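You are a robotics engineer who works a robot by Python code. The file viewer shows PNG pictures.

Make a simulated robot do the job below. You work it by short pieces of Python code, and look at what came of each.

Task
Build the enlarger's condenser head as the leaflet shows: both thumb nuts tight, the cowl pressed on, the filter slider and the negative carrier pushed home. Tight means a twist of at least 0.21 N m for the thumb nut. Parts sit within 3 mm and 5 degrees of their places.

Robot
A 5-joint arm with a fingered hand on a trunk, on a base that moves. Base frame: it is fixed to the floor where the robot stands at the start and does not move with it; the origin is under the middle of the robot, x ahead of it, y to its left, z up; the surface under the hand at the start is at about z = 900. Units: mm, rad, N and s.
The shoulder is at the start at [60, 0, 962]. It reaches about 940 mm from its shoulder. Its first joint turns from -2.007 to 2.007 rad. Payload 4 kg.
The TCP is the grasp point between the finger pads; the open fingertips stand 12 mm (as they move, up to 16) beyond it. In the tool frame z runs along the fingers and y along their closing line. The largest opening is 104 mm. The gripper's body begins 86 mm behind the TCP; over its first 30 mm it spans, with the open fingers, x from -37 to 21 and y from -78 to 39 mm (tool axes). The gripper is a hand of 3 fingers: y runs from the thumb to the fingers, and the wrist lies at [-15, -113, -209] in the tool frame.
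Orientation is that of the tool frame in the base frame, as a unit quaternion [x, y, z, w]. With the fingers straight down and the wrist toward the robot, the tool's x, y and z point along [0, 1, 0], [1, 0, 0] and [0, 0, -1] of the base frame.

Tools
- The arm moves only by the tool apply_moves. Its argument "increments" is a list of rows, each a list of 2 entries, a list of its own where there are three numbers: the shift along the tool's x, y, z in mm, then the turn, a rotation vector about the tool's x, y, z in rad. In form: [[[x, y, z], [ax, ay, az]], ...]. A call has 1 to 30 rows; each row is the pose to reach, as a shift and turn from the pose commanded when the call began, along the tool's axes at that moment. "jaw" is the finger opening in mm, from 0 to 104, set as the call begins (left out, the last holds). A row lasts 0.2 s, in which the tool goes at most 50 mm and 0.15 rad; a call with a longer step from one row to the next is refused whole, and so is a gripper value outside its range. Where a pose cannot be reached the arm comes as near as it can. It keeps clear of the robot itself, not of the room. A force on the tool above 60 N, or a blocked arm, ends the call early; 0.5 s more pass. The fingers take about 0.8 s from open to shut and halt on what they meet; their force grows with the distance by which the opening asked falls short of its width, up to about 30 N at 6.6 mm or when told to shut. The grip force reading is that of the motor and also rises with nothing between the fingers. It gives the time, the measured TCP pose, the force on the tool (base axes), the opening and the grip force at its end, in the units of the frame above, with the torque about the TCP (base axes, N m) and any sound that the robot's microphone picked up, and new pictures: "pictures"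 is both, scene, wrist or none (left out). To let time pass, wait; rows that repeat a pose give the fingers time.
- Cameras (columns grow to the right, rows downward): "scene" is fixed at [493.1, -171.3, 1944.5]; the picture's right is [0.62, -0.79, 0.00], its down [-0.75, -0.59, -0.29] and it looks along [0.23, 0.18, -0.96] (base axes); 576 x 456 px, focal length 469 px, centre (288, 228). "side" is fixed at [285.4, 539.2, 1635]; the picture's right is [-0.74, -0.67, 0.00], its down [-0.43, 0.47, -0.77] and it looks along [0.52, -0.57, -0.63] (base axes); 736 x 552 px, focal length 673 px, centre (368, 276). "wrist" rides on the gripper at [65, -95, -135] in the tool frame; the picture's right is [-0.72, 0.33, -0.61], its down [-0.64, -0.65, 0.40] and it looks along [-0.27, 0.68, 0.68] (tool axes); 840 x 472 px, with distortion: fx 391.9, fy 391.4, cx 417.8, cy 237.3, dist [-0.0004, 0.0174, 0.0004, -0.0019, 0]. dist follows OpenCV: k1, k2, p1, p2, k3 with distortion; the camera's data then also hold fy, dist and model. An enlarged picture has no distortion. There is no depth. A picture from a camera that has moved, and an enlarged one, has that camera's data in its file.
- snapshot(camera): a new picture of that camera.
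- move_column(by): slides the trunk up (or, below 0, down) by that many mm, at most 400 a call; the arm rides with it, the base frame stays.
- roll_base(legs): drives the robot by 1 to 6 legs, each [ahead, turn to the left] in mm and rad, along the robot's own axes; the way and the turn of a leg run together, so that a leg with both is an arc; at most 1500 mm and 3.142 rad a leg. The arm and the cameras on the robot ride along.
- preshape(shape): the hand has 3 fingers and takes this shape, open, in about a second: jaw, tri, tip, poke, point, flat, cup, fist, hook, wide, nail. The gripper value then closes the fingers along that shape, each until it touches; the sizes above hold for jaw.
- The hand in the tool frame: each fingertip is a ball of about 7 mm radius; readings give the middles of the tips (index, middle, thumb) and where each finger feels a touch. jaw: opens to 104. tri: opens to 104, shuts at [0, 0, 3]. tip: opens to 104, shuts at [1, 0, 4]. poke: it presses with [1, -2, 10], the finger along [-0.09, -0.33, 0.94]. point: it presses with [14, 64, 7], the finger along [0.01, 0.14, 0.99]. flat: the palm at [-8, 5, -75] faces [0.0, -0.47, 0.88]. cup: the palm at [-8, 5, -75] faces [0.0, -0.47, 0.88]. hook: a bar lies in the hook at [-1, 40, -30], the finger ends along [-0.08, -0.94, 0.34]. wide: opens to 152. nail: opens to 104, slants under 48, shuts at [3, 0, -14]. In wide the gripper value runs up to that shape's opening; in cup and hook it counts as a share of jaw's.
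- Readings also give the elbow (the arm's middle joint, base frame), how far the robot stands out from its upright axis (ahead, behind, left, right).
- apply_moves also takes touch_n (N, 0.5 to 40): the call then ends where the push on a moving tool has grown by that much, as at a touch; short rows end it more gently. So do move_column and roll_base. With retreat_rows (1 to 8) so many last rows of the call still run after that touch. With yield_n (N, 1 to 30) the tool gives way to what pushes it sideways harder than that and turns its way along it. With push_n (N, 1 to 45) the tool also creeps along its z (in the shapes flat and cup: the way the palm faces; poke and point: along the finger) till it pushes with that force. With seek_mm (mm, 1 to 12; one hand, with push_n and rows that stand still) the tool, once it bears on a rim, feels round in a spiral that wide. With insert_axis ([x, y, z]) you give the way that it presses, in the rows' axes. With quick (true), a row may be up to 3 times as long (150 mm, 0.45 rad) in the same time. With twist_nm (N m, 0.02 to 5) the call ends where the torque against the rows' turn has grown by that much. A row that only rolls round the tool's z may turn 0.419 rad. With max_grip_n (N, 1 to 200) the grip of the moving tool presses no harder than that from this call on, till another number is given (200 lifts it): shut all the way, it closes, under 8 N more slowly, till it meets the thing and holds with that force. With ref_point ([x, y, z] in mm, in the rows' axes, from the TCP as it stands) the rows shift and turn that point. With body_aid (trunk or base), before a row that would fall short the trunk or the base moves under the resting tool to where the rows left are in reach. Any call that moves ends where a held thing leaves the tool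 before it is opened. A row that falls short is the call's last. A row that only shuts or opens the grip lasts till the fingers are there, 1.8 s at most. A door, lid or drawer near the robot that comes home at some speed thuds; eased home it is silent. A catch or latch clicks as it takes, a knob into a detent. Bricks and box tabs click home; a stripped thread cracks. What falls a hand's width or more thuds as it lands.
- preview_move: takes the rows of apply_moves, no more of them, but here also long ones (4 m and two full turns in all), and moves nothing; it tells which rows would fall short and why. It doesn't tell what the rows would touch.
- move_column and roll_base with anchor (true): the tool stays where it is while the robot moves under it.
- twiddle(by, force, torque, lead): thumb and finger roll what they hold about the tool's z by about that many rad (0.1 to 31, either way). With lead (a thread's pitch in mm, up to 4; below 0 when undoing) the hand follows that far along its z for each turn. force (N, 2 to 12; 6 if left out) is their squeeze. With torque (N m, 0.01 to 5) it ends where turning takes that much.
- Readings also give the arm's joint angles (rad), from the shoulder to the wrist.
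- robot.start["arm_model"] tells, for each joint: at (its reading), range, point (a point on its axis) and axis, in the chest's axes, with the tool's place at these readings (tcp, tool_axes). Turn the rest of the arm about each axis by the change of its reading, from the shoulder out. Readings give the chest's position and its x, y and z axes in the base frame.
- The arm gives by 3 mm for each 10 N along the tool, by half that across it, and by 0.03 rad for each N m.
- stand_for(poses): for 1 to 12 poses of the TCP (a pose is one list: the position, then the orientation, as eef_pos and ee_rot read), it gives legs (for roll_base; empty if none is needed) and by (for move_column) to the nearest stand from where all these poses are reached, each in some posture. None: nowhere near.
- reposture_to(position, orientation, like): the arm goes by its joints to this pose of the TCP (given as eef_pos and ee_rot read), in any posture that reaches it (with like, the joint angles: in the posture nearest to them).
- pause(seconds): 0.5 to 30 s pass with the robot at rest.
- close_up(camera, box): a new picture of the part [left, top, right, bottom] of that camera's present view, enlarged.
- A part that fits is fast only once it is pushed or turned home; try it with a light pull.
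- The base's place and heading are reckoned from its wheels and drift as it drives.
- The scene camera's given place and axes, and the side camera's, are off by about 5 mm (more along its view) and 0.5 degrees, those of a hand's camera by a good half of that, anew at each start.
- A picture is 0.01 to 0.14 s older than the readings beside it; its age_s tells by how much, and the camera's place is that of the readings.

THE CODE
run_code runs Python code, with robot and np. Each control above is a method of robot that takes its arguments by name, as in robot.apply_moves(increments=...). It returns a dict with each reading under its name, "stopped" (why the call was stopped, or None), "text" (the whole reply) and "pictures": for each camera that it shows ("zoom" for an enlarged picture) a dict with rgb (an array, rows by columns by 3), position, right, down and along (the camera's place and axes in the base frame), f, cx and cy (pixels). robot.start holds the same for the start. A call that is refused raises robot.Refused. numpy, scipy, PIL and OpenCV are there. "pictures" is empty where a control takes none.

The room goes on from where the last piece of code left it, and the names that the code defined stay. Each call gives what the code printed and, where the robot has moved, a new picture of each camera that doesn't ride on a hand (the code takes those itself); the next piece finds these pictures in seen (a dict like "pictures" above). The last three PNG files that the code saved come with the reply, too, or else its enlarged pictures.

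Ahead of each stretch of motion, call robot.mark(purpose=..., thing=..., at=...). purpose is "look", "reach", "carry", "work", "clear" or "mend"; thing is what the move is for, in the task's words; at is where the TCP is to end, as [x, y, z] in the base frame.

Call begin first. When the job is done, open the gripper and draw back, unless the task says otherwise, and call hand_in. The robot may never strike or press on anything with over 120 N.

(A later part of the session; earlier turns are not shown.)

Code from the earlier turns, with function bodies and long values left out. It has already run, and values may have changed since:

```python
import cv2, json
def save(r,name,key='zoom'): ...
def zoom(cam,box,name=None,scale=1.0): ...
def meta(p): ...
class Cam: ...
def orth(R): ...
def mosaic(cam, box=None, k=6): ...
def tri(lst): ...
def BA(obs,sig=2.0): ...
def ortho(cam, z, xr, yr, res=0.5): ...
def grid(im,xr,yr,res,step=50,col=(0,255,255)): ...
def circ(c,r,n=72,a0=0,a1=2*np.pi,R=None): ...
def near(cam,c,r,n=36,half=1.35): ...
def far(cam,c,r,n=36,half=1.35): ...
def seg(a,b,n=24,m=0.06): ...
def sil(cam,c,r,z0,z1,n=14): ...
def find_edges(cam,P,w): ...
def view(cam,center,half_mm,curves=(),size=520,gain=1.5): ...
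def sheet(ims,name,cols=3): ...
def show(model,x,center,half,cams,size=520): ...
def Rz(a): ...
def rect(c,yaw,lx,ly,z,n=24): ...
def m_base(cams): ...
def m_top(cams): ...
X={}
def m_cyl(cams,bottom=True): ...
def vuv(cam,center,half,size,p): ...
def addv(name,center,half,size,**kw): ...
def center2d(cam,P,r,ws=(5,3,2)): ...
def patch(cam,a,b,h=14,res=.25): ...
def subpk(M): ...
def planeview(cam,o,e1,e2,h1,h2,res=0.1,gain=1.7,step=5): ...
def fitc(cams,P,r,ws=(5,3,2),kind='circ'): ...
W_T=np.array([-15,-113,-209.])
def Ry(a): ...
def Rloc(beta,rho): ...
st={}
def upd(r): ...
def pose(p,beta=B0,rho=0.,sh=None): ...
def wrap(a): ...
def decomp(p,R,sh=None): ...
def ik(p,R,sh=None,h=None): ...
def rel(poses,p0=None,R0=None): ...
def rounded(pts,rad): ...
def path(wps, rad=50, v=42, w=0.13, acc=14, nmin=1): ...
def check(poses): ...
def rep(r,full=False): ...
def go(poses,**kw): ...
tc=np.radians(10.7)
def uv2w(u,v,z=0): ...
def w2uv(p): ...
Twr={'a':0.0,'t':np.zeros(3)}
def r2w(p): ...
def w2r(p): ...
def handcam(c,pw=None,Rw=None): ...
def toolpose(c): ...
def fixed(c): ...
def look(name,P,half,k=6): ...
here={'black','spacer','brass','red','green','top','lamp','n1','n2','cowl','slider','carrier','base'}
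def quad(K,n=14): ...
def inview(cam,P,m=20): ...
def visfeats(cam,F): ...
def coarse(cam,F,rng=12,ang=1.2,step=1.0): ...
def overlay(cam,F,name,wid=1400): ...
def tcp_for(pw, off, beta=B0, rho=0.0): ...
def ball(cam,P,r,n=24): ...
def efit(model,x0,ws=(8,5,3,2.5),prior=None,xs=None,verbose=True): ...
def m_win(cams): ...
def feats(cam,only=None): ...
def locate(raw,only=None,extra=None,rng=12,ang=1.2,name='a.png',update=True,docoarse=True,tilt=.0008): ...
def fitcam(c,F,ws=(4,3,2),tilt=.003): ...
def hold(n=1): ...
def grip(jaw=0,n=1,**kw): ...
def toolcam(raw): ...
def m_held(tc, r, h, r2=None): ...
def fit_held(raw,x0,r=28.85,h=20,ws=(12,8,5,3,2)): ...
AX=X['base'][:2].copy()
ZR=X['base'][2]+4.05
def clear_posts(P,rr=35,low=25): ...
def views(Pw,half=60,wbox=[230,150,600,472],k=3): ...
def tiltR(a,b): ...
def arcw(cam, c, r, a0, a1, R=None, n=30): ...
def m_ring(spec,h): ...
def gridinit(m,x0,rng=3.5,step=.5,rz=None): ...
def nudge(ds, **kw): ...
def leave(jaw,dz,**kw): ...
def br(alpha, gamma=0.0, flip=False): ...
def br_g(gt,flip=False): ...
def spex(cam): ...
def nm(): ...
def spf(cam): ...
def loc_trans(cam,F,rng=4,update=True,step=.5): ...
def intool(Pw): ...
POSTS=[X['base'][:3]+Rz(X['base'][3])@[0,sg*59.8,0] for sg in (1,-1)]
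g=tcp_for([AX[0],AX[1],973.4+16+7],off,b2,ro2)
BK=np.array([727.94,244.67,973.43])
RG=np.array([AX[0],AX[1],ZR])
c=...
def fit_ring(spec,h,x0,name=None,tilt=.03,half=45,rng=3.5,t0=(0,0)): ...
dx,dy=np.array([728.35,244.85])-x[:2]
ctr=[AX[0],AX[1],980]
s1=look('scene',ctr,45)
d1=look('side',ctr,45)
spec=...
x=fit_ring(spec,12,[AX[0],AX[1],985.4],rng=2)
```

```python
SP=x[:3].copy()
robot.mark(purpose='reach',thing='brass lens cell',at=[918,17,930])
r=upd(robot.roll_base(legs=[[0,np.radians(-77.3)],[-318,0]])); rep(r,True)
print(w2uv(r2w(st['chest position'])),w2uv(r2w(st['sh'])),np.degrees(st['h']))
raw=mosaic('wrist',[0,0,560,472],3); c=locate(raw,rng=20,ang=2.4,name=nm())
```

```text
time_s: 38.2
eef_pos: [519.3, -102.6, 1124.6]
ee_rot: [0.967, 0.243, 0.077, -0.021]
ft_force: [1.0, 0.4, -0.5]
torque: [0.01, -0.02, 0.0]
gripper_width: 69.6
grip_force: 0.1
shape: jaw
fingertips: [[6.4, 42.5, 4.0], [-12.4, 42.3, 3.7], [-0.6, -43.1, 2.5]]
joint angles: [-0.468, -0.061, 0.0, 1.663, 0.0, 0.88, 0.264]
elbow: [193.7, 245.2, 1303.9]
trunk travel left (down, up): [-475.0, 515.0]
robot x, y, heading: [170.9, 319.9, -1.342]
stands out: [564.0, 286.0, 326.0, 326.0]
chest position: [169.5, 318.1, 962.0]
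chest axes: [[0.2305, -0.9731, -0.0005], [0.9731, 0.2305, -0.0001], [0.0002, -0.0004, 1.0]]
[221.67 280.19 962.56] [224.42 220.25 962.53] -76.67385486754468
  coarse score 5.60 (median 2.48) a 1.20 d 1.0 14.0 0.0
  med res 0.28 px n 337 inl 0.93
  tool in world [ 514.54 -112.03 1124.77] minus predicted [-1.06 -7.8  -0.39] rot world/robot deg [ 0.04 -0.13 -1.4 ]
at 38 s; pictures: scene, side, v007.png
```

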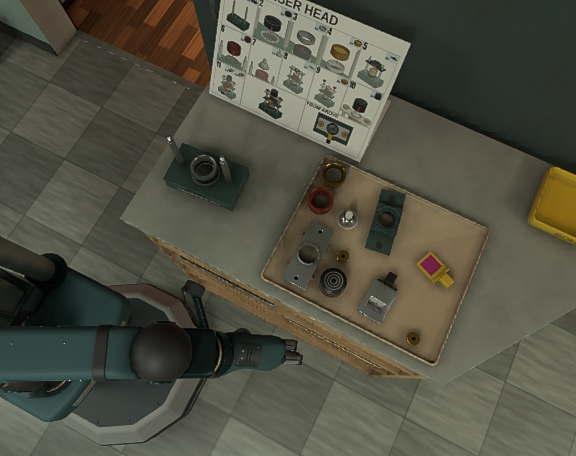

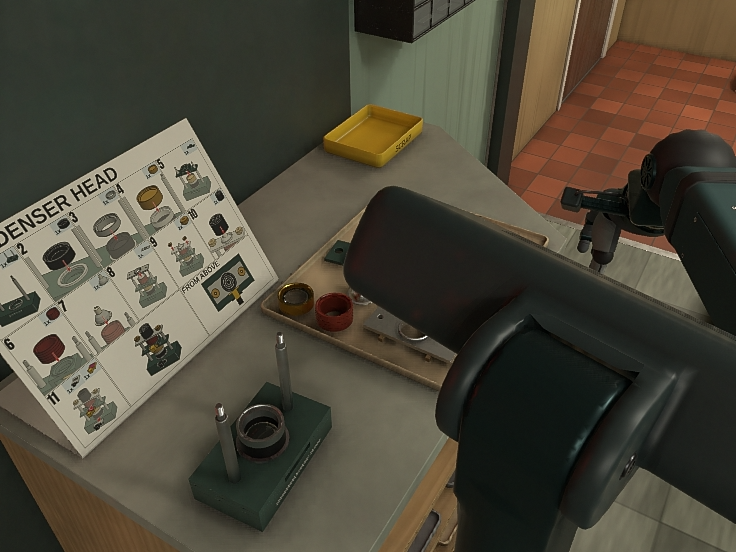

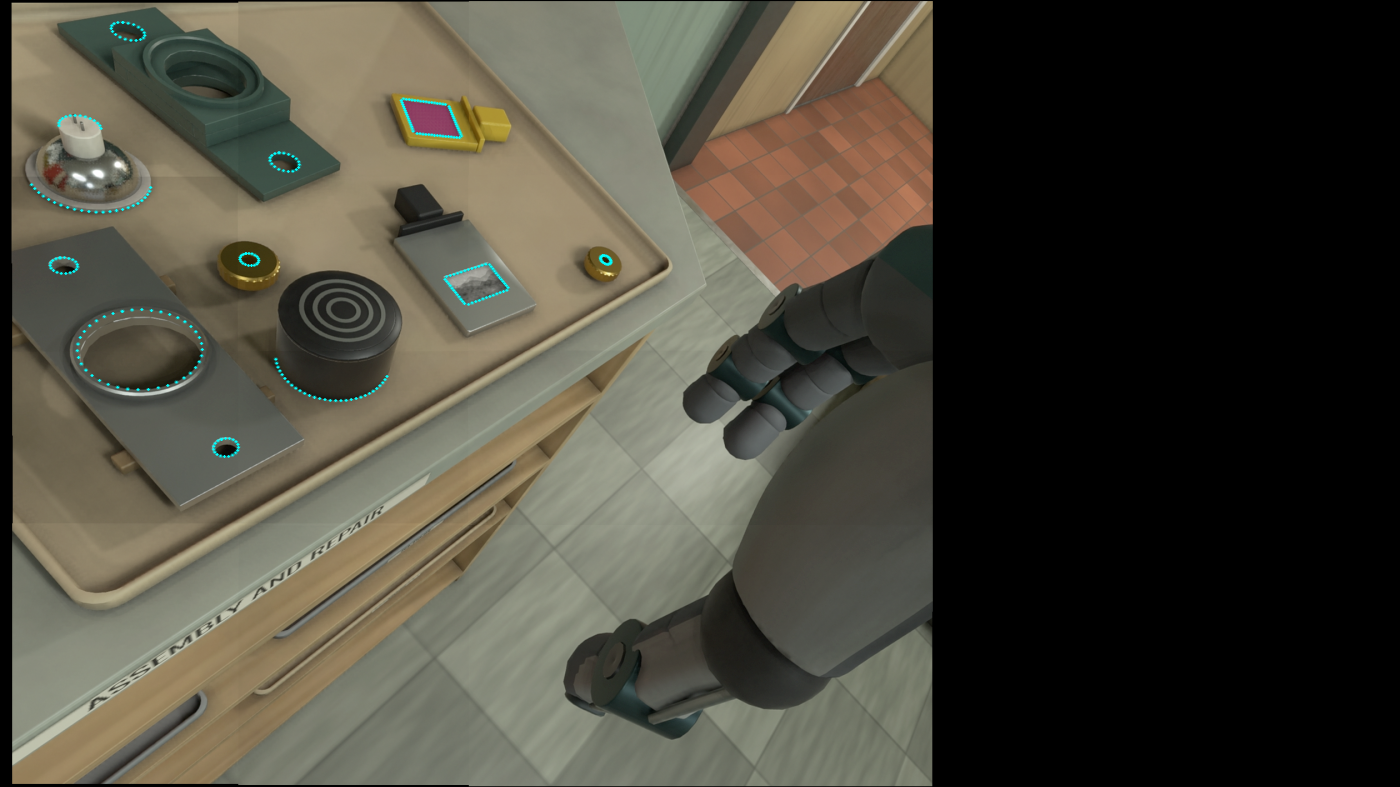

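```python
print(w2uv(r2w(st['chest position'])),w2uv(r2w(st['sh'])))
BR=X['brass'][:3].copy(); b,ro=br(7); gb=tcp_for(BR-[0,0,7.5],[-1.4,-1.0,4.0],b,ro); R=pose(gb,b,ro)
print('closing az',np.degrees(np.arctan2(R[1,1],R[0,1])+Twr['a']),'red in tool',R.T@(w2r(X['red'][:3])-gb),[w2uv(r2w(gb+R@np.array(t))) for t in [[6.2,42.5,4.5],[-11.2,42.5,4.5],[0,-43.5,2.8]]])
p=st['p']
P=path([np.r_[gb+[-25,-8,85],b,ro],np.r_[gb+[0,0,32],b,ro]],rad=45); assert check(P); assert clear_posts(P,25,13)>40
r=go(P,jaw=68)
raw=mosaic('wrist',[0,0,560,472],4); c=locate(raw,rng=5,ang=.3,name=nm(),extra=lambda c:[arcw(c,BR,26.75,-130,-15)])
```

```text
[230.95 279.07 962.17] [232.23 219.08 962.14]
closing az -29.283009088227537 red in tool [-46.87 -55.93 -18.98] [array([ 939.67, -177.4 ,  927.58]), array([ 928.57, -190.63,  925.46]), array([ 869.69, -127.01,  928.51])]
rows 14 ok jmin [-1.01 -0.04  0.65  0.8   0.2 ] jmax [-0.49  0.93  1.65  0.94  0.26] dmax 682
post clearance 183
t 41.5 p [915.7  37.5 964.2] az/beta/rho/off [-18.5   37.56  11.87  -0.13] F [-0.3, -0.2, 1.2] T [0.0, -0.02, 0.0] w 67.7 g 0.1 stopped None
    fingertips: [[6.1, 40.6, 4.1], [-10.9, 40.6, 3.6], [-0.3, -41.8, 3.3]]
    joints allow a turn about the tool's z of: [0.0, 0.0]
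  coarse score 3.34 (median 2.18) a 0.00 d 0.0 3.0 0.0
  med res 0.19 px n 129 inl 0.98
  tool in world [914.5   14.82 964.66] minus predicted [ 0.26 -3.53  0.29] rot world/robot deg [ 0.03 -0.   -1.43]
at 41 s; pictures: scene, side, v008.png
```

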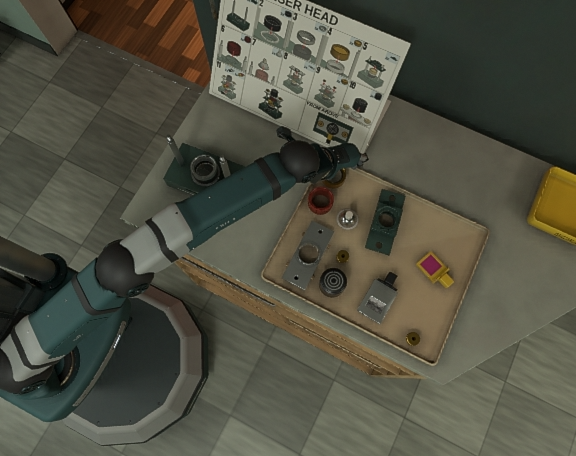

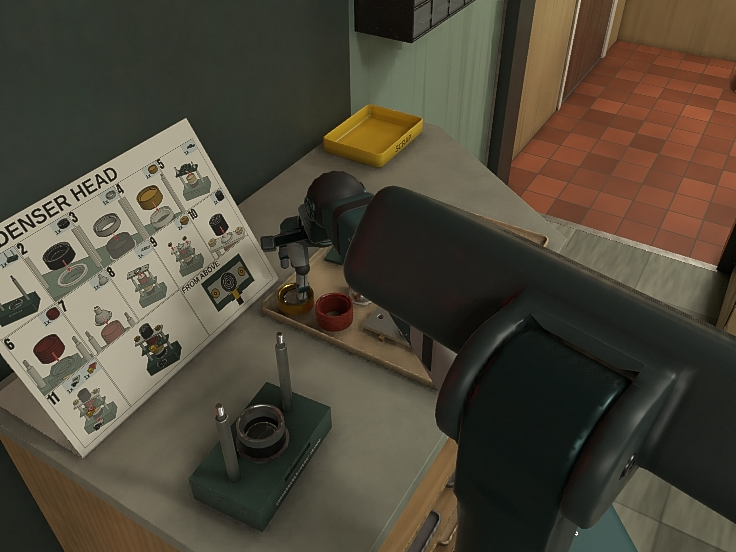

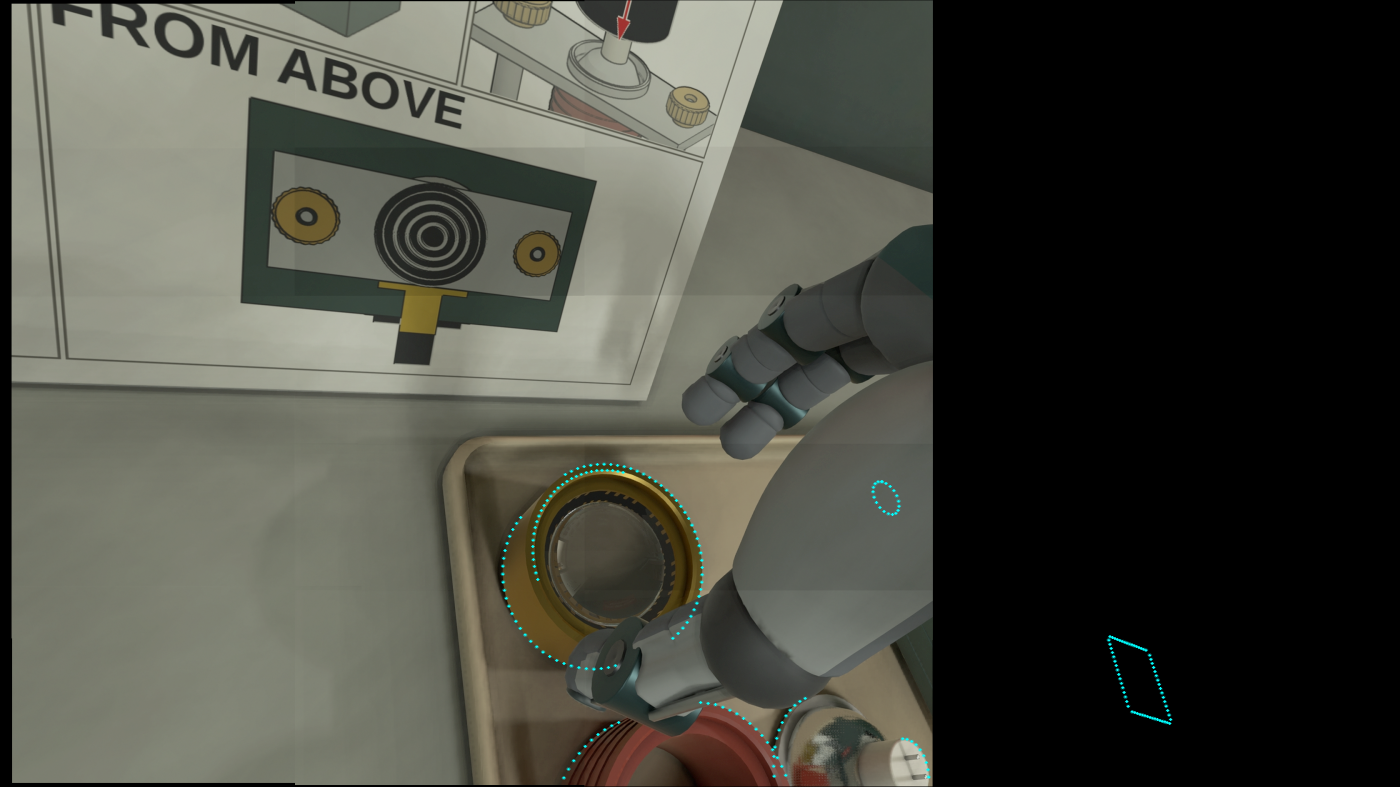

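```python
gb=tcp_for(BR-[0,0,7.5],[-1.4,-0.3,4.0],b,ro); print(gb)
r=go(path([np.r_[gb+[0,0,14],b,ro],np.r_[gb,b,ro]],rad=10,v=10,acc=6),touch_n=4)
if not r['stopped']: r=grip(0,max_grip_n=14)
d1=look('side',BR,45); raw=mosaic('wrist',[310,210,520,420],4); c=handcam(raw)
sheet([view(d1,BR,44,[circ(BR,28.85)],700),view(c,BR,44,[circ(BR,28.85)],700)],nm(),2)
```

```text
[916.5   38.14 930.83]
t 43.2 p [917.7  35.1 930.3] az/beta/rho/off [-18.68  37.35  11.32   0.16] F [-0.3, -0.4, -0.9] T [0.02, 0.01, -0.01] w 67.7 g 0.0 stopped None
    fingertips: [[6.1, 40.6, 4.1], [-10.9, 40.6, 3.6], [-0.3, -41.8, 3.3]]
    joints allow a turn about the tool's z of: [0.0, 0.0]
t 44.9 p [917.7  35.3 930.1] az/beta/rho/off [-18.67  37.35  11.33   0.15] F [-0.8, -0.3, -0.7] T [-0.01, -0.01, 0.0] w 49.6 g 14.2 stopped None
    mean force: [-0.1, 0.1, 0.22]
    fingertips: [[6.5, 31.7, 3.8], [-11.6, 30.4, 3.4], [0.3, -35.3, 2.8]]
    touch: [[5.1, 26.6, 4.3], [-8.8, 24.9, 3.8], [-0.1, -29.8, 2.9]]
    joints allow a turn about the tool's z of: [0.0, 0.0]
at 45 s; pictures: scene, side, v009.png
```

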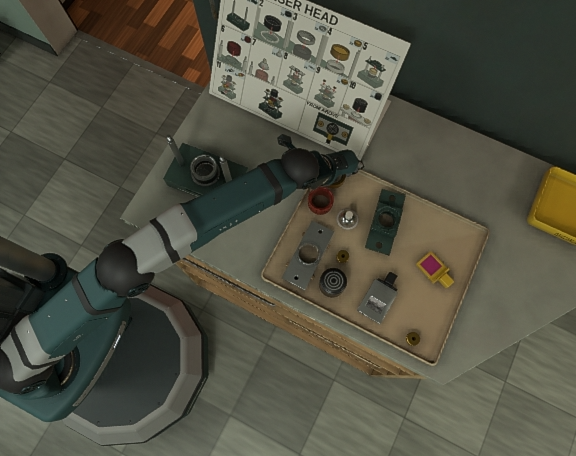

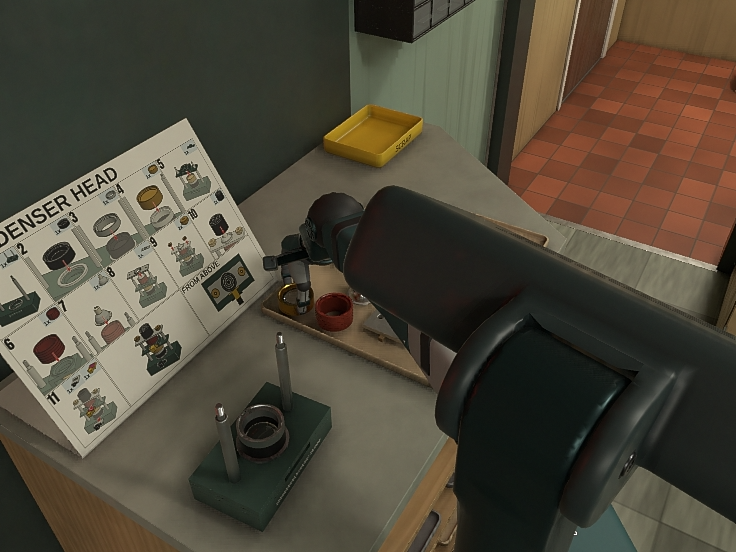

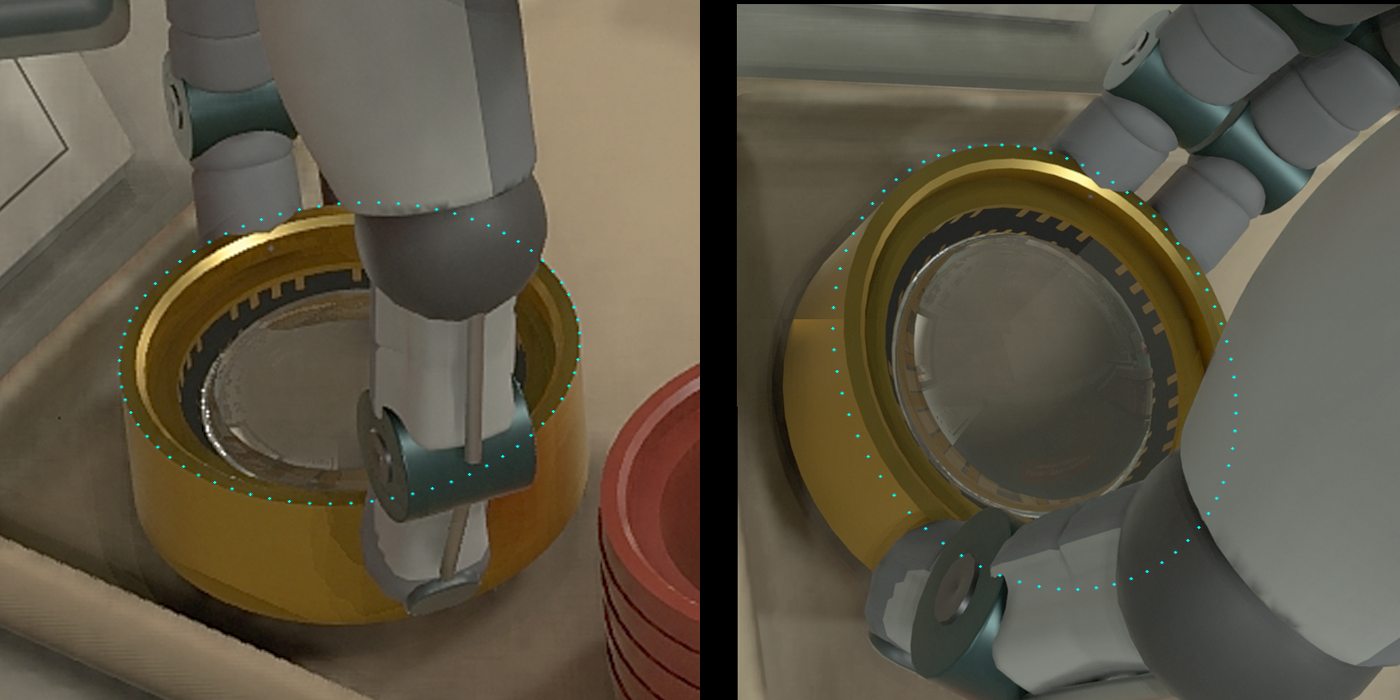

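```python
here.discard('brass')
off=np.array([-1.0,-0.3,-3.2]); _,b,ro,_=decomp(st['p'],st['R']); print(intool(BR))
g=tcp_for([AX[0],AX[1],985.3+24+7],off,b,ro); R=pose(g,b,ro)
for c_ in POSTS: print([ (R.T@(w2r([c_[0],c_[1],z])-(g-[0,0,11]))).round(0).tolist() for z in (1043,1063,1083)])
robot.mark(purpose='carry',thing='brass lens cell',at=(g-[0,0,11]).tolist())
p=st['p']; top=1135
P=path([p+[-6,3,60],np.r_[g[:2]+(p-g)[:2]*.5,top],np.r_[g[:2],top],np.r_[g,b,ro]],rad=[35,70,40]); assert check(P); assert clear_posts(P,32,22)>8
r=go(P)
ctr=[AX[0],AX[1],1002]
s1=look('scene',ctr,50); d1=look('side',ctr,50); raw=mosaic('wrist',[150,100,520,472],3); c=handcam(raw)
sheet([view(cc,ctr,48,[circ(SP,28.85)],620,2) for cc in (s1,d1,c)],nm())
```

```text
[ 1.55 -2.7  -3.92]
[[56.0, -28.0, -34.0], [58.0, -28.0, -54.0], [61.0, -29.0, -74.0]]
[[-49.0, 28.0, -47.0], [-47.0, 28.0, -67.0], [-44.0, 27.0, -87.0]]
rows 15 ok jmin [-1.31  0.09  0.68  0.6   0.2 ] jmax [-1.01  0.92  1.78  1.02  0.2 ] dmax 680
post clearance 17
t 48.4 p [ 724.6  265.5 1011.8] az/beta/rho/off [-1.65 37.62 11.3  -0.13] F [0.3, -0.2, -1.8] T [0.01, 0.02, 0.0] w 48.9 g 13.9 stopped None
    fingertips: [[6.5, 31.7, 3.8], [-11.6, 30.4, 3.4], [0.3, -35.3, 2.8]]
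    touch: [[5.1, 26.9, 4.4], [-9.8, 24.7, 4.3], [0.6, -29.7, 2.9]]
    joints allow a turn about the tool's z of: [0.0, 0.0]
at 48 s; pictures: scene, side, v010.png
```

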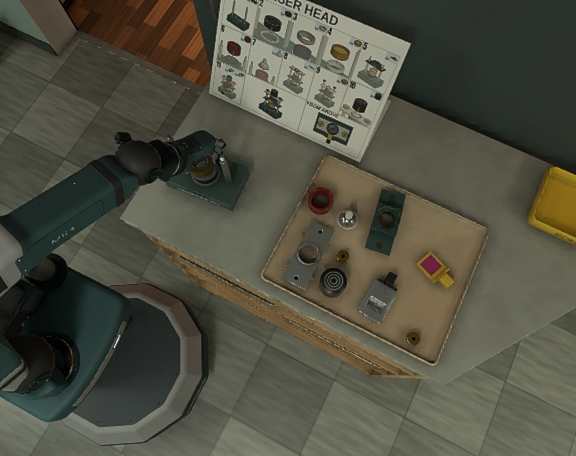

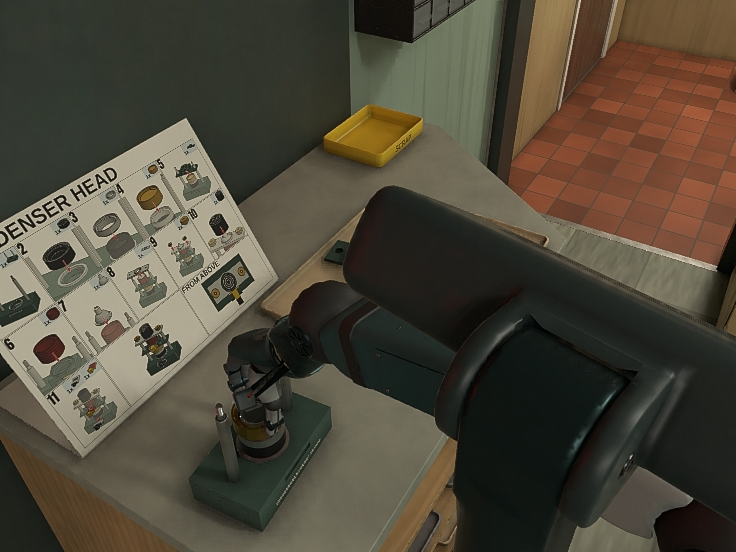

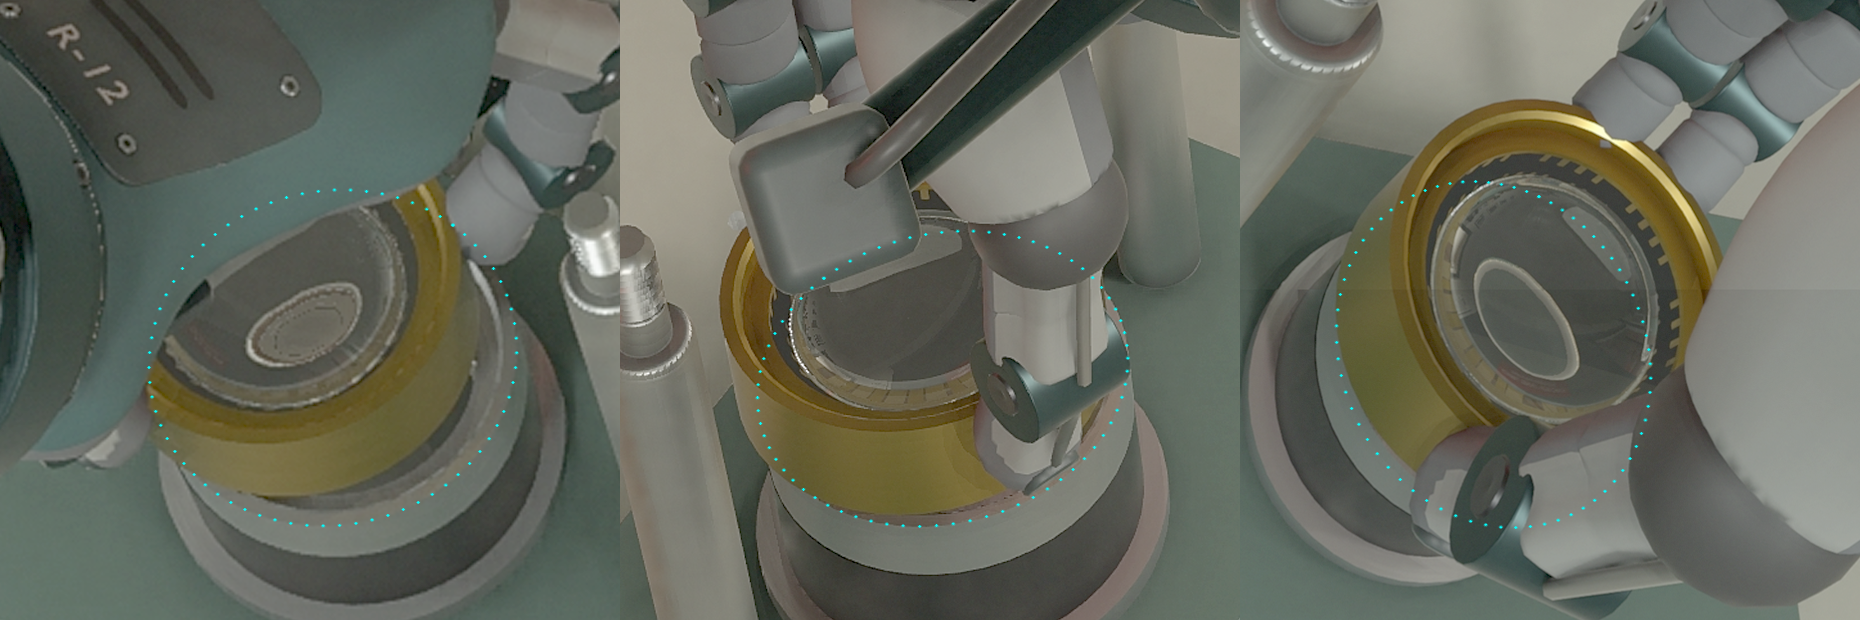

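```python
c=loc_trans(c,[arcw(c,BK-[0,0,0],28.85,-60,0),arcw(c,RG,32.85,-85,-5),arcw(c,BK-[0,0,20],28.85,-70,-5)]+sil(c,POSTS[0],6.98,1000,1058),rng=6)
spec=[(d1,28.85,0,-105,15),(d1,26.75,0,-105,15),(d1,28.85,'b',-70,20),(s1,28.85,0,-40,115),(s1,26.75,0,-40,115),(s1,28.85,'b',-30,70),(c,28.85,0,-135,-15),(c,26.75,0,-135,-15),(c,28.85,'b',-70,-15)]
x=fit_ring(spec,20,[AX[0]+1,AX[1]+4,1015],rng=5)
```

```text
med res 0.32 px n 107 inl 0.89
  shift [-0.88  0.14 -3.9 ] tool in world [ 728.26  247.66 1008.36]
  med res 0.23 px n 237 inl 0.88
ring top [ 727.01  248.48 1014.09] off axis [-1.55  3.61] tilt [0.16 0.21] in tool [ 1.21 -1.39 -5.63]
at 48 s; pictures: v011.png
```

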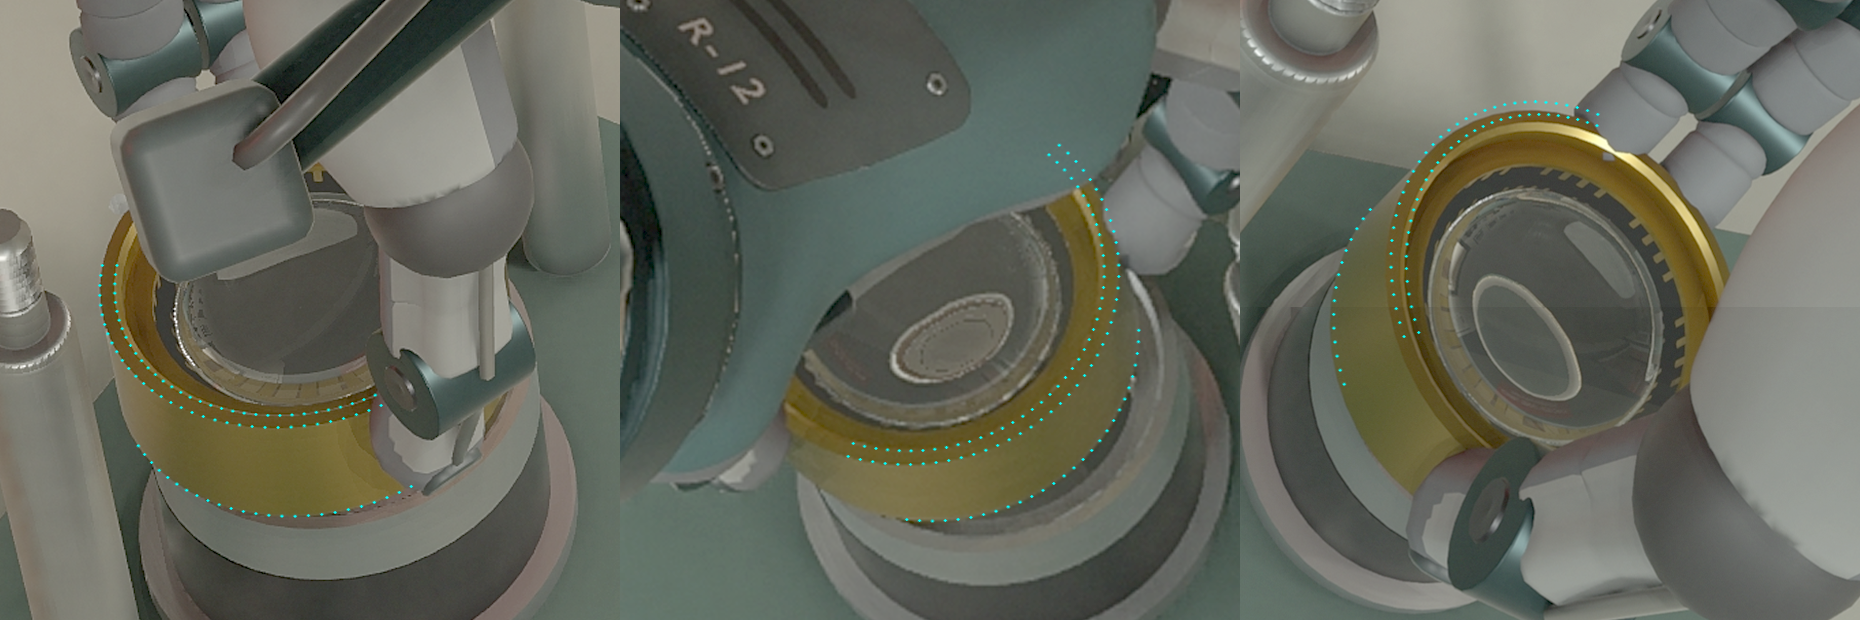

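```python
Twr['t']=Twr['t']+np.array([.6,0,2.2])
dx,dy=np.array([728.7,244.65])-x[:2]
r=nudge([[dx*.8,dy*.8,-.8],[dx,dy,-2.5],[dx,dy,-4.5],[dx,dy,-6.2],[dx,dy,-7.7],[dx,dy,-9.0]],touch_n=8)
ctr=[AX[0],AX[1],996]
s1=look('scene',ctr,45); d1=look('side',ctr,45)
spec=[(d1,28.85,0,-105,15),(d1,26.75,0,-105,15),(d1,28.85,'b',-70,20),(s1,28.85,0,-40,115),(s1,26.75,0,-40,115),(s1,28.85,'b',-30,70)]
x=fit_ring(spec,20,[AX[0],AX[1],1005.5],rng=3)
```

```text
t 49.8 p [ 725.3  261.5 1002.1] az/beta/rho/off [-2.07 37.6  11.29 -0.12] F [0.0, 0.0, 0.6] T [-0.02, -0.03, -0.01] w 48.9 g 14.1 stopped None
    fingertips: [[6.5, 31.7, 3.8], [-11.6, 30.4, 3.4], [-0.3, -34.6, 3.0]]
    touch: [[5.5, 27.0, 3.6], [-10.1, 25.5, 3.8], [0.1, -30.2, 2.8]]
    joints allow a turn about the tool's z of: [0.0, 0.0]
  med res 0.17 px n 200 inl 0.93
ring top [ 728.15  244.16 1005.21] off axis [-0.4 -0.7] tilt [0.33 0.29] in tool [ 0.73 -1.39 -4.29]
at 50 s; pictures: scene, side, v012.png
```

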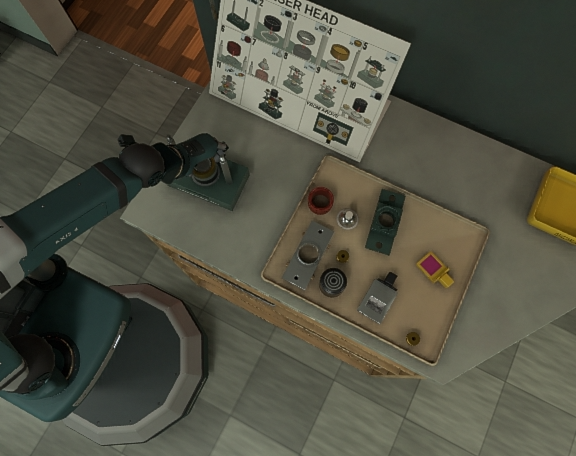

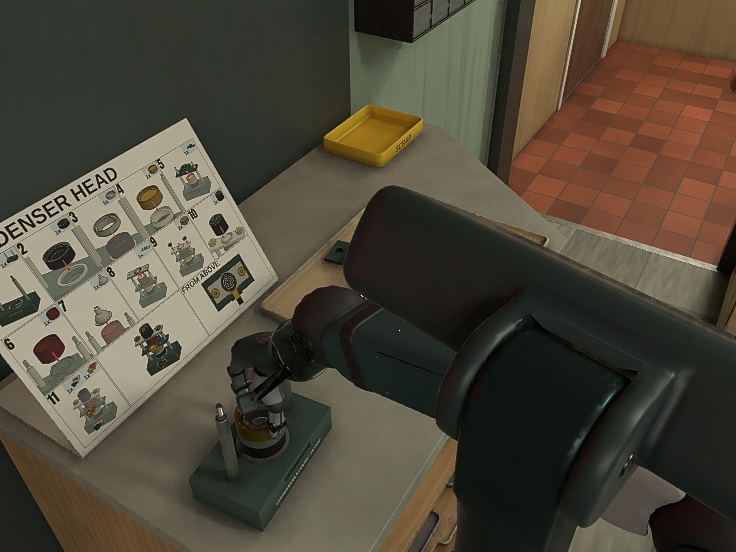

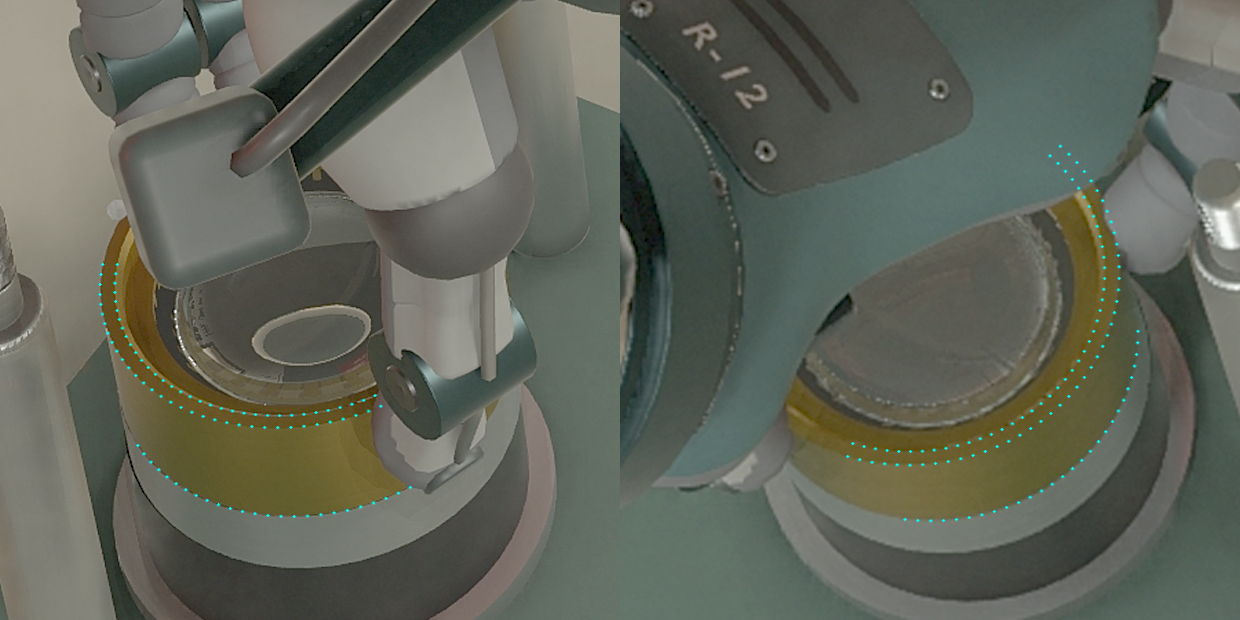

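```python
bG,roG=br(-7.5,4); print(np.degrees([bG,roG]),np.degrees(br(-7.5,4,True)))
def arc_wps(az0,az1,r0,r1,z0,z1,b0,b1,ro0,ro1,n=8):
    return [np.r_[st['sh'][:2]+(r0+(r1-r0)*t)*np.array([np.cos(az0+(az1-az0)*t),np.sin(az0+(az1-az0)*t)]),z0+(z1-z0)*t,b0+(b1-b0)*t,ro0+(ro1-ro0)*t] for t in np.linspace(0,1,n+1)[1:]]
def polar(p): v=p[:2]-st['sh'][:2]; return np.arctan2(v[1],v[0]),np.linalg.norm(v)
a0,r0=polar(st['p']); _,b,ro,_=decomp(st['p'],st['R'])
wp=[st['p']+[0,0,135]]+arc_wps(a0,st['h'],r0,500,1140,1150,b,bG,ro,roG,5)
robot.mark(purpose='clear',thing='brass lens cell',at=wp[-1][:3].tolist())
P=hold()+path(wp,rad=[35,70,70,70,70],v=48,acc=16); assert check(P); assert clear_posts(P[3:],15,13)>8
r=go(P,jaw=76)
s1=look('scene',ctr,45); d1=look('side',ctr,45)
spec=[(d1,28.85,0,-180,180),(d1,26.75,0,-180,180),(d1,28.85,'b',-60,60),(s1,28.85,0,-180,180),(s1,26.75,0,-180,180),(s1,28.85,'b',-60,70)]
x=fit_ring(spec,20,[AX[0],AX[1],1005.3],rng=2); BS=x[:3].copy()
def stand_line(pw,close_az,b,ro):
    # tool rotation in world with the closing line at close_az; returns R, wrist, arm azimuth
    Rl=Rloc(b,ro); az=close_az-np.arctan2(Rl[1,1],Rl[0,1]); R=Rz(az)@Rl
    return R,np.asarray(pw)+R@W_T,az
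R,w,az=stand_line([X['green'][0],X['green'][1],928],X['green'][3]-np.pi/2,bG,roG)
wu=w2uv(w); a=az-tc; print('wrist uv',wu,'az table',np.degrees(a)); t=(480-wu[1])/-np.sin(a); print('shoulder',wu[:2]-t*np.array([np.cos(a),np.sin(a)]),t)
bF,roF=br(-7.5,4,True)
R,w,az=stand_line([AX[0],AX[1],1024],X['base'][3]+np.pi,bF,roF)
wu=w2uv(w); a=wrap(az-tc); print('wrist uv',wu,'az table',np.degrees(a)); t=(wu[0]-250)/np.cos(a); print('shoulder',wu[:2]-t*np.array([np.cos(a),np.sin(a)]),t)
print('now',w2uv(r2w(st['chest position'])),np.degrees(st['h']+Twr['a']-tc))
```

```text
[ 41.59 -11.34] [-41.59 168.66]
rows 21 ok jmin [-1.3  -0.06  1.47  0.56 -0.2 ] jmax [0.02 0.12 1.8  0.93 0.2 ] dmax 565
post clearance 33
t 55.3 p [ 297.6 -226.  1152.5] az/beta/rho/off [-77.62  41.43 -11.48  -0.04] F [0.4, -0.1, -0.7] T [0.02, 0.01, 0.04] w 75.8 g 0.0 stopped None
    fingertips: [[5.9, 45.3, 4.2], [-10.4, 45.1, 3.8], [0.3, -46.0, 2.8]]
    joints allow a turn about the tool's z of: [0.0, 0.0]
  med res 0.14 px n 479 inl 0.93
ring top [ 727.88  244.01 1005.29] off axis [-0.67 -0.85] tilt [-0.13 -0.08] in tool [ 586.96 -306.55   48.5 ]
wrist uv [ 847.78 -182.04 1128.77] az table -89.93927100889405
shoulder [847.08 480.  ] 662.0426715524692
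wrist uv [ 889.26  103.82 1224.77] az table -4.137634685202421
shoulder [250.   150.07] 640.9330400988456
now [230.54 276.2  960.76] -88.80419446505151
at 55 s; pictures: scene, side, v013.png
```

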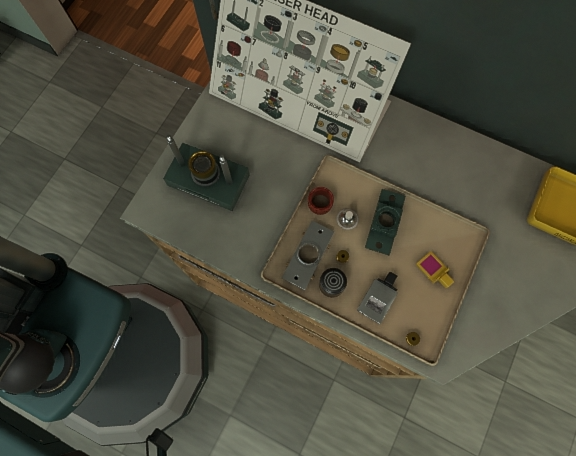

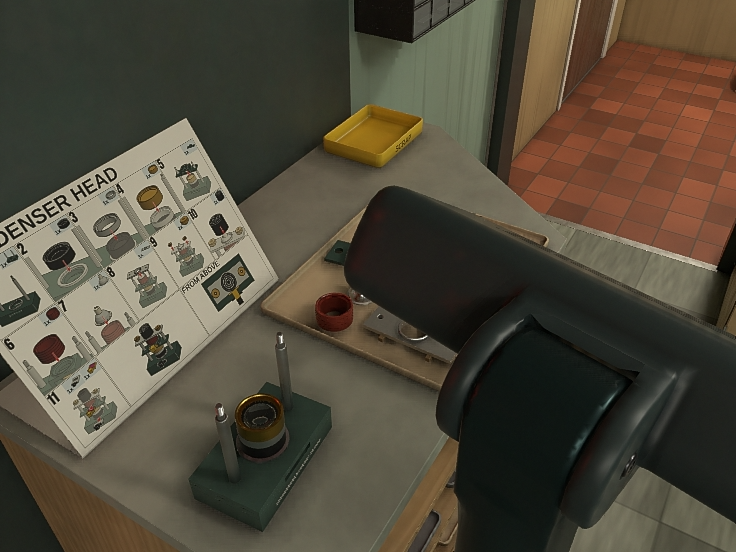

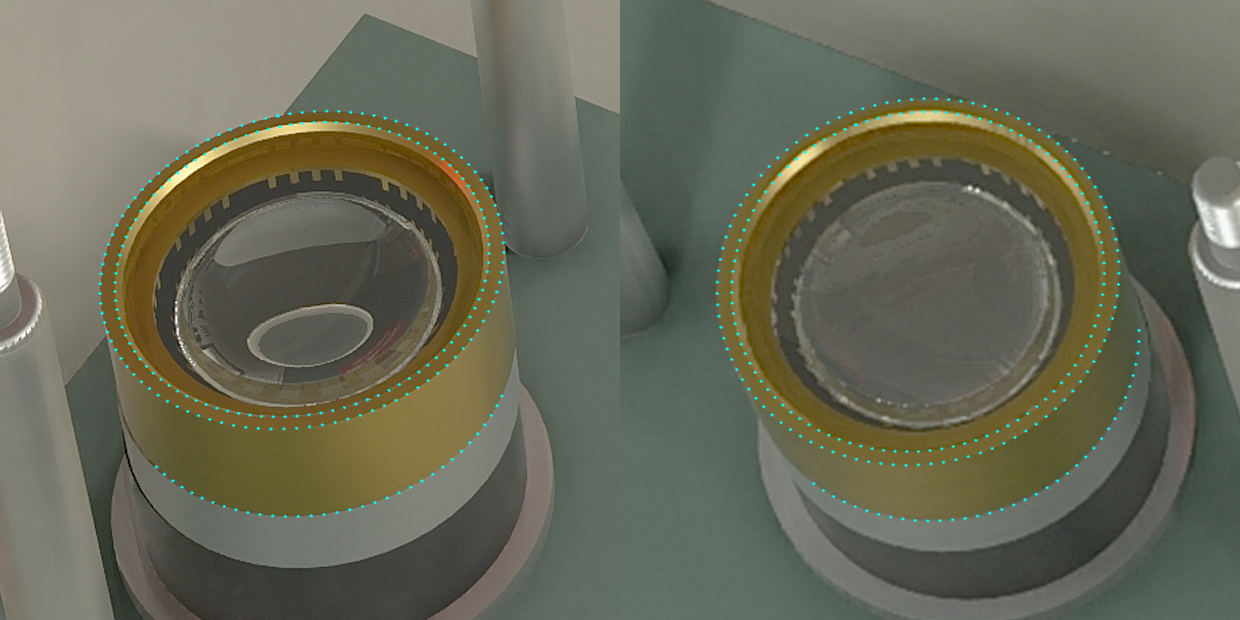

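```python
def sim_legs(u,v,h,legs):
    pts=[]
    for d,t in legs:
        for i in range(40):
            h+=t/80; u+=d/40*np.cos(h); v+=d/40*np.sin(h); h+=t/80; pts.append((u,v,h))
    return np.array(pts)
TABLE=np.array([[585,239],[586,-565],[869,-762],[1178,-975],[1178,243]],float)
def table_gap(pts):
    a=np.radians(np.arange(15,360,30)); fp=np.vstack([296*np.c_[np.cos(a),np.sin(a)],[[90,326],[-90,326],[90,-326],[-90,-326]]])
    hull=cv2.convexHull(fp.astype('f4'))[:,0]; B=np.vstack([seg(hull[i],hull[(i+1)%len(hull)],12,0) for i in range(len(hull))]); m=1e9
    for u,v,h in pts[::2]:
        Wp=B@Rz(h)[:2,:2].T+[u,v]
        m=min(m,min(-cv2.pointPolygonTest(TABLE.astype('f4'),(float(q[0]),float(q[1])),True) for q in Wp))
    return m
def base_now(): q=w2uv(r2w(st['chest position'])); return q[0],q[1],st['h']+Twr['a']-tc
def plan(legs):
    pts=sim_legs(*base_now(),legs); e=pts[-1]; print('end',e[:2],np.degrees(e[2]).round(1),'shoulder',e[:2]+60*np.array([np.cos(e[2]),np.sin(e[2])]),'gap %.0f'%table_gap(pts)); return pts
legs=[[-520,np.radians(-91.2)],[-280,0],[0,np.radians(90)]]
pts=plan(legs)
robot.mark(purpose='reach',thing='filter plate',at=[898,-145,930])
r=upd(robot.roll_base(legs=legs)); rep(r); print(st['robot x, y, heading'],base_now()[:2],np.degrees(base_now()[2]))
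raw=mosaic('wrist',[0,0,560,472],3); c=handcam(raw); overlay(c,visfeats(c,feats(c)),nm());
```

```text
end [837.2 609.7] -90.0 shoulder [837.2 549.7] gap 29
t 64.7 p [ 804.2  234.3 1152.3] az/beta/rho/off [-80.3   41.56 -11.67   0.27] F [1.2, -0.2, -0.3] T [0.0, 0.04, 0.02] w 75.8 g 0.0 stopped None
    fingertips: [[5.9, 45.3, 4.2], [-10.4, 45.1, 3.8], [0.3, -46.0, 2.8]]
    cut short: leg 1
[694.8, 780.1, -1.386] (np.float64(847.462793793957), np.float64(620.9563227393812)) -91.33505294766739
at 65 s; pictures: scene, side, v014.png
```

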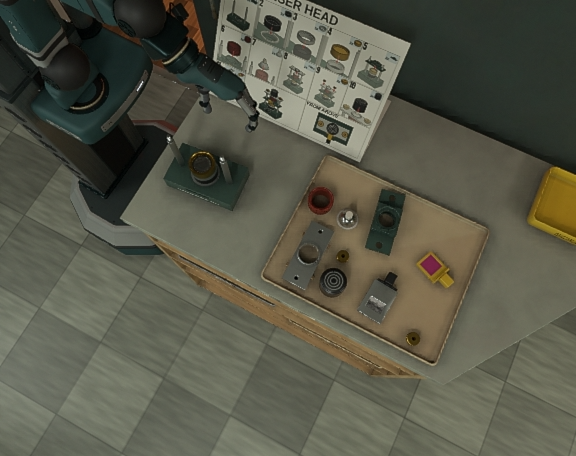

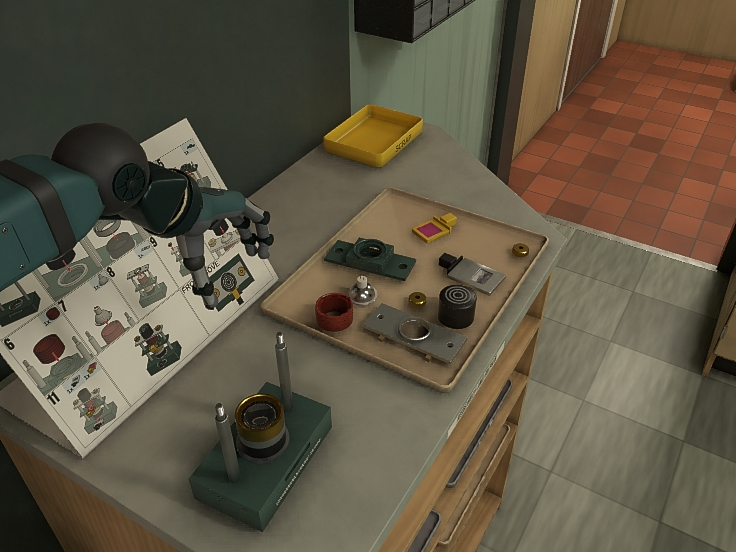

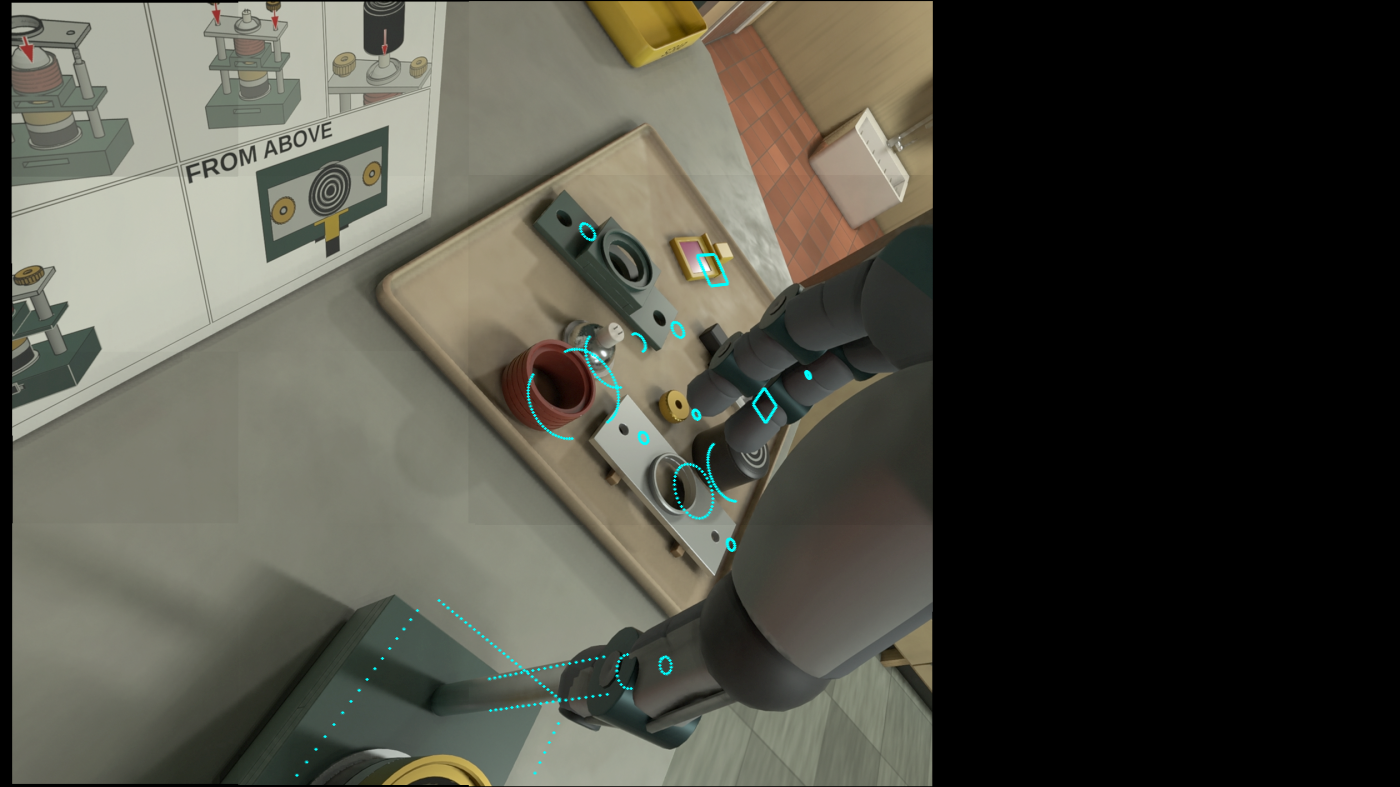

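```python
print(r['text'])
c=locate(raw,rng=30,ang=3,name=nm())
print(base_now()[:2],np.degrees(base_now()[2]))
```

```text
time_s: 64.7
eef_pos: [804.2, 234.3, 1152.3]
ee_rot: [0.984, 0.164, -0.059, 0.045]
ft_force: [1.2, -0.2, -0.3]
torque: [0.0, 0.04, 0.02]
gripper_width: 75.8
grip_force: 0.0
shape: jaw
fingertips: [[5.9, 45.3, 4.2], [-10.4, 45.1, 3.8], [0.3, -46.0, 2.8]]
joint angles: [0.016, -0.054, 0.0, 1.588, 0.0, 0.881, -0.201]
elbow: [712.7, 708.7, 1303.5]
trunk travel left (down, up): [-475.0, 515.0]
robot x, y, heading: [694.8, 780.1, -1.386]
stands out: [630.0, 286.0, 326.0, 326.0]
chest position: [700.2, 784.9, 961.1]
chest axes: [[0.1873, -0.9823, 0.0002], [0.9823, 0.1873, -0.0003], [0.0002, 0.0002, 1.0]]
cut short: leg 1
  coarse score 5.37 (median 2.92) a 1.50 d 16.0 13.0 0.0
  med res 0.25 px n 456 inl 0.95
  tool in world [ 798.19  200.76 1151.91] minus predicted [ -9.47 -13.73   0.85] rot world/robot deg [ 0.02 -0.03 -2.77]
(np.float64(848.7247659639908), np.float64(608.7457848405602)) -92.67688556543764
at 65 s; pictures: v015.png
```

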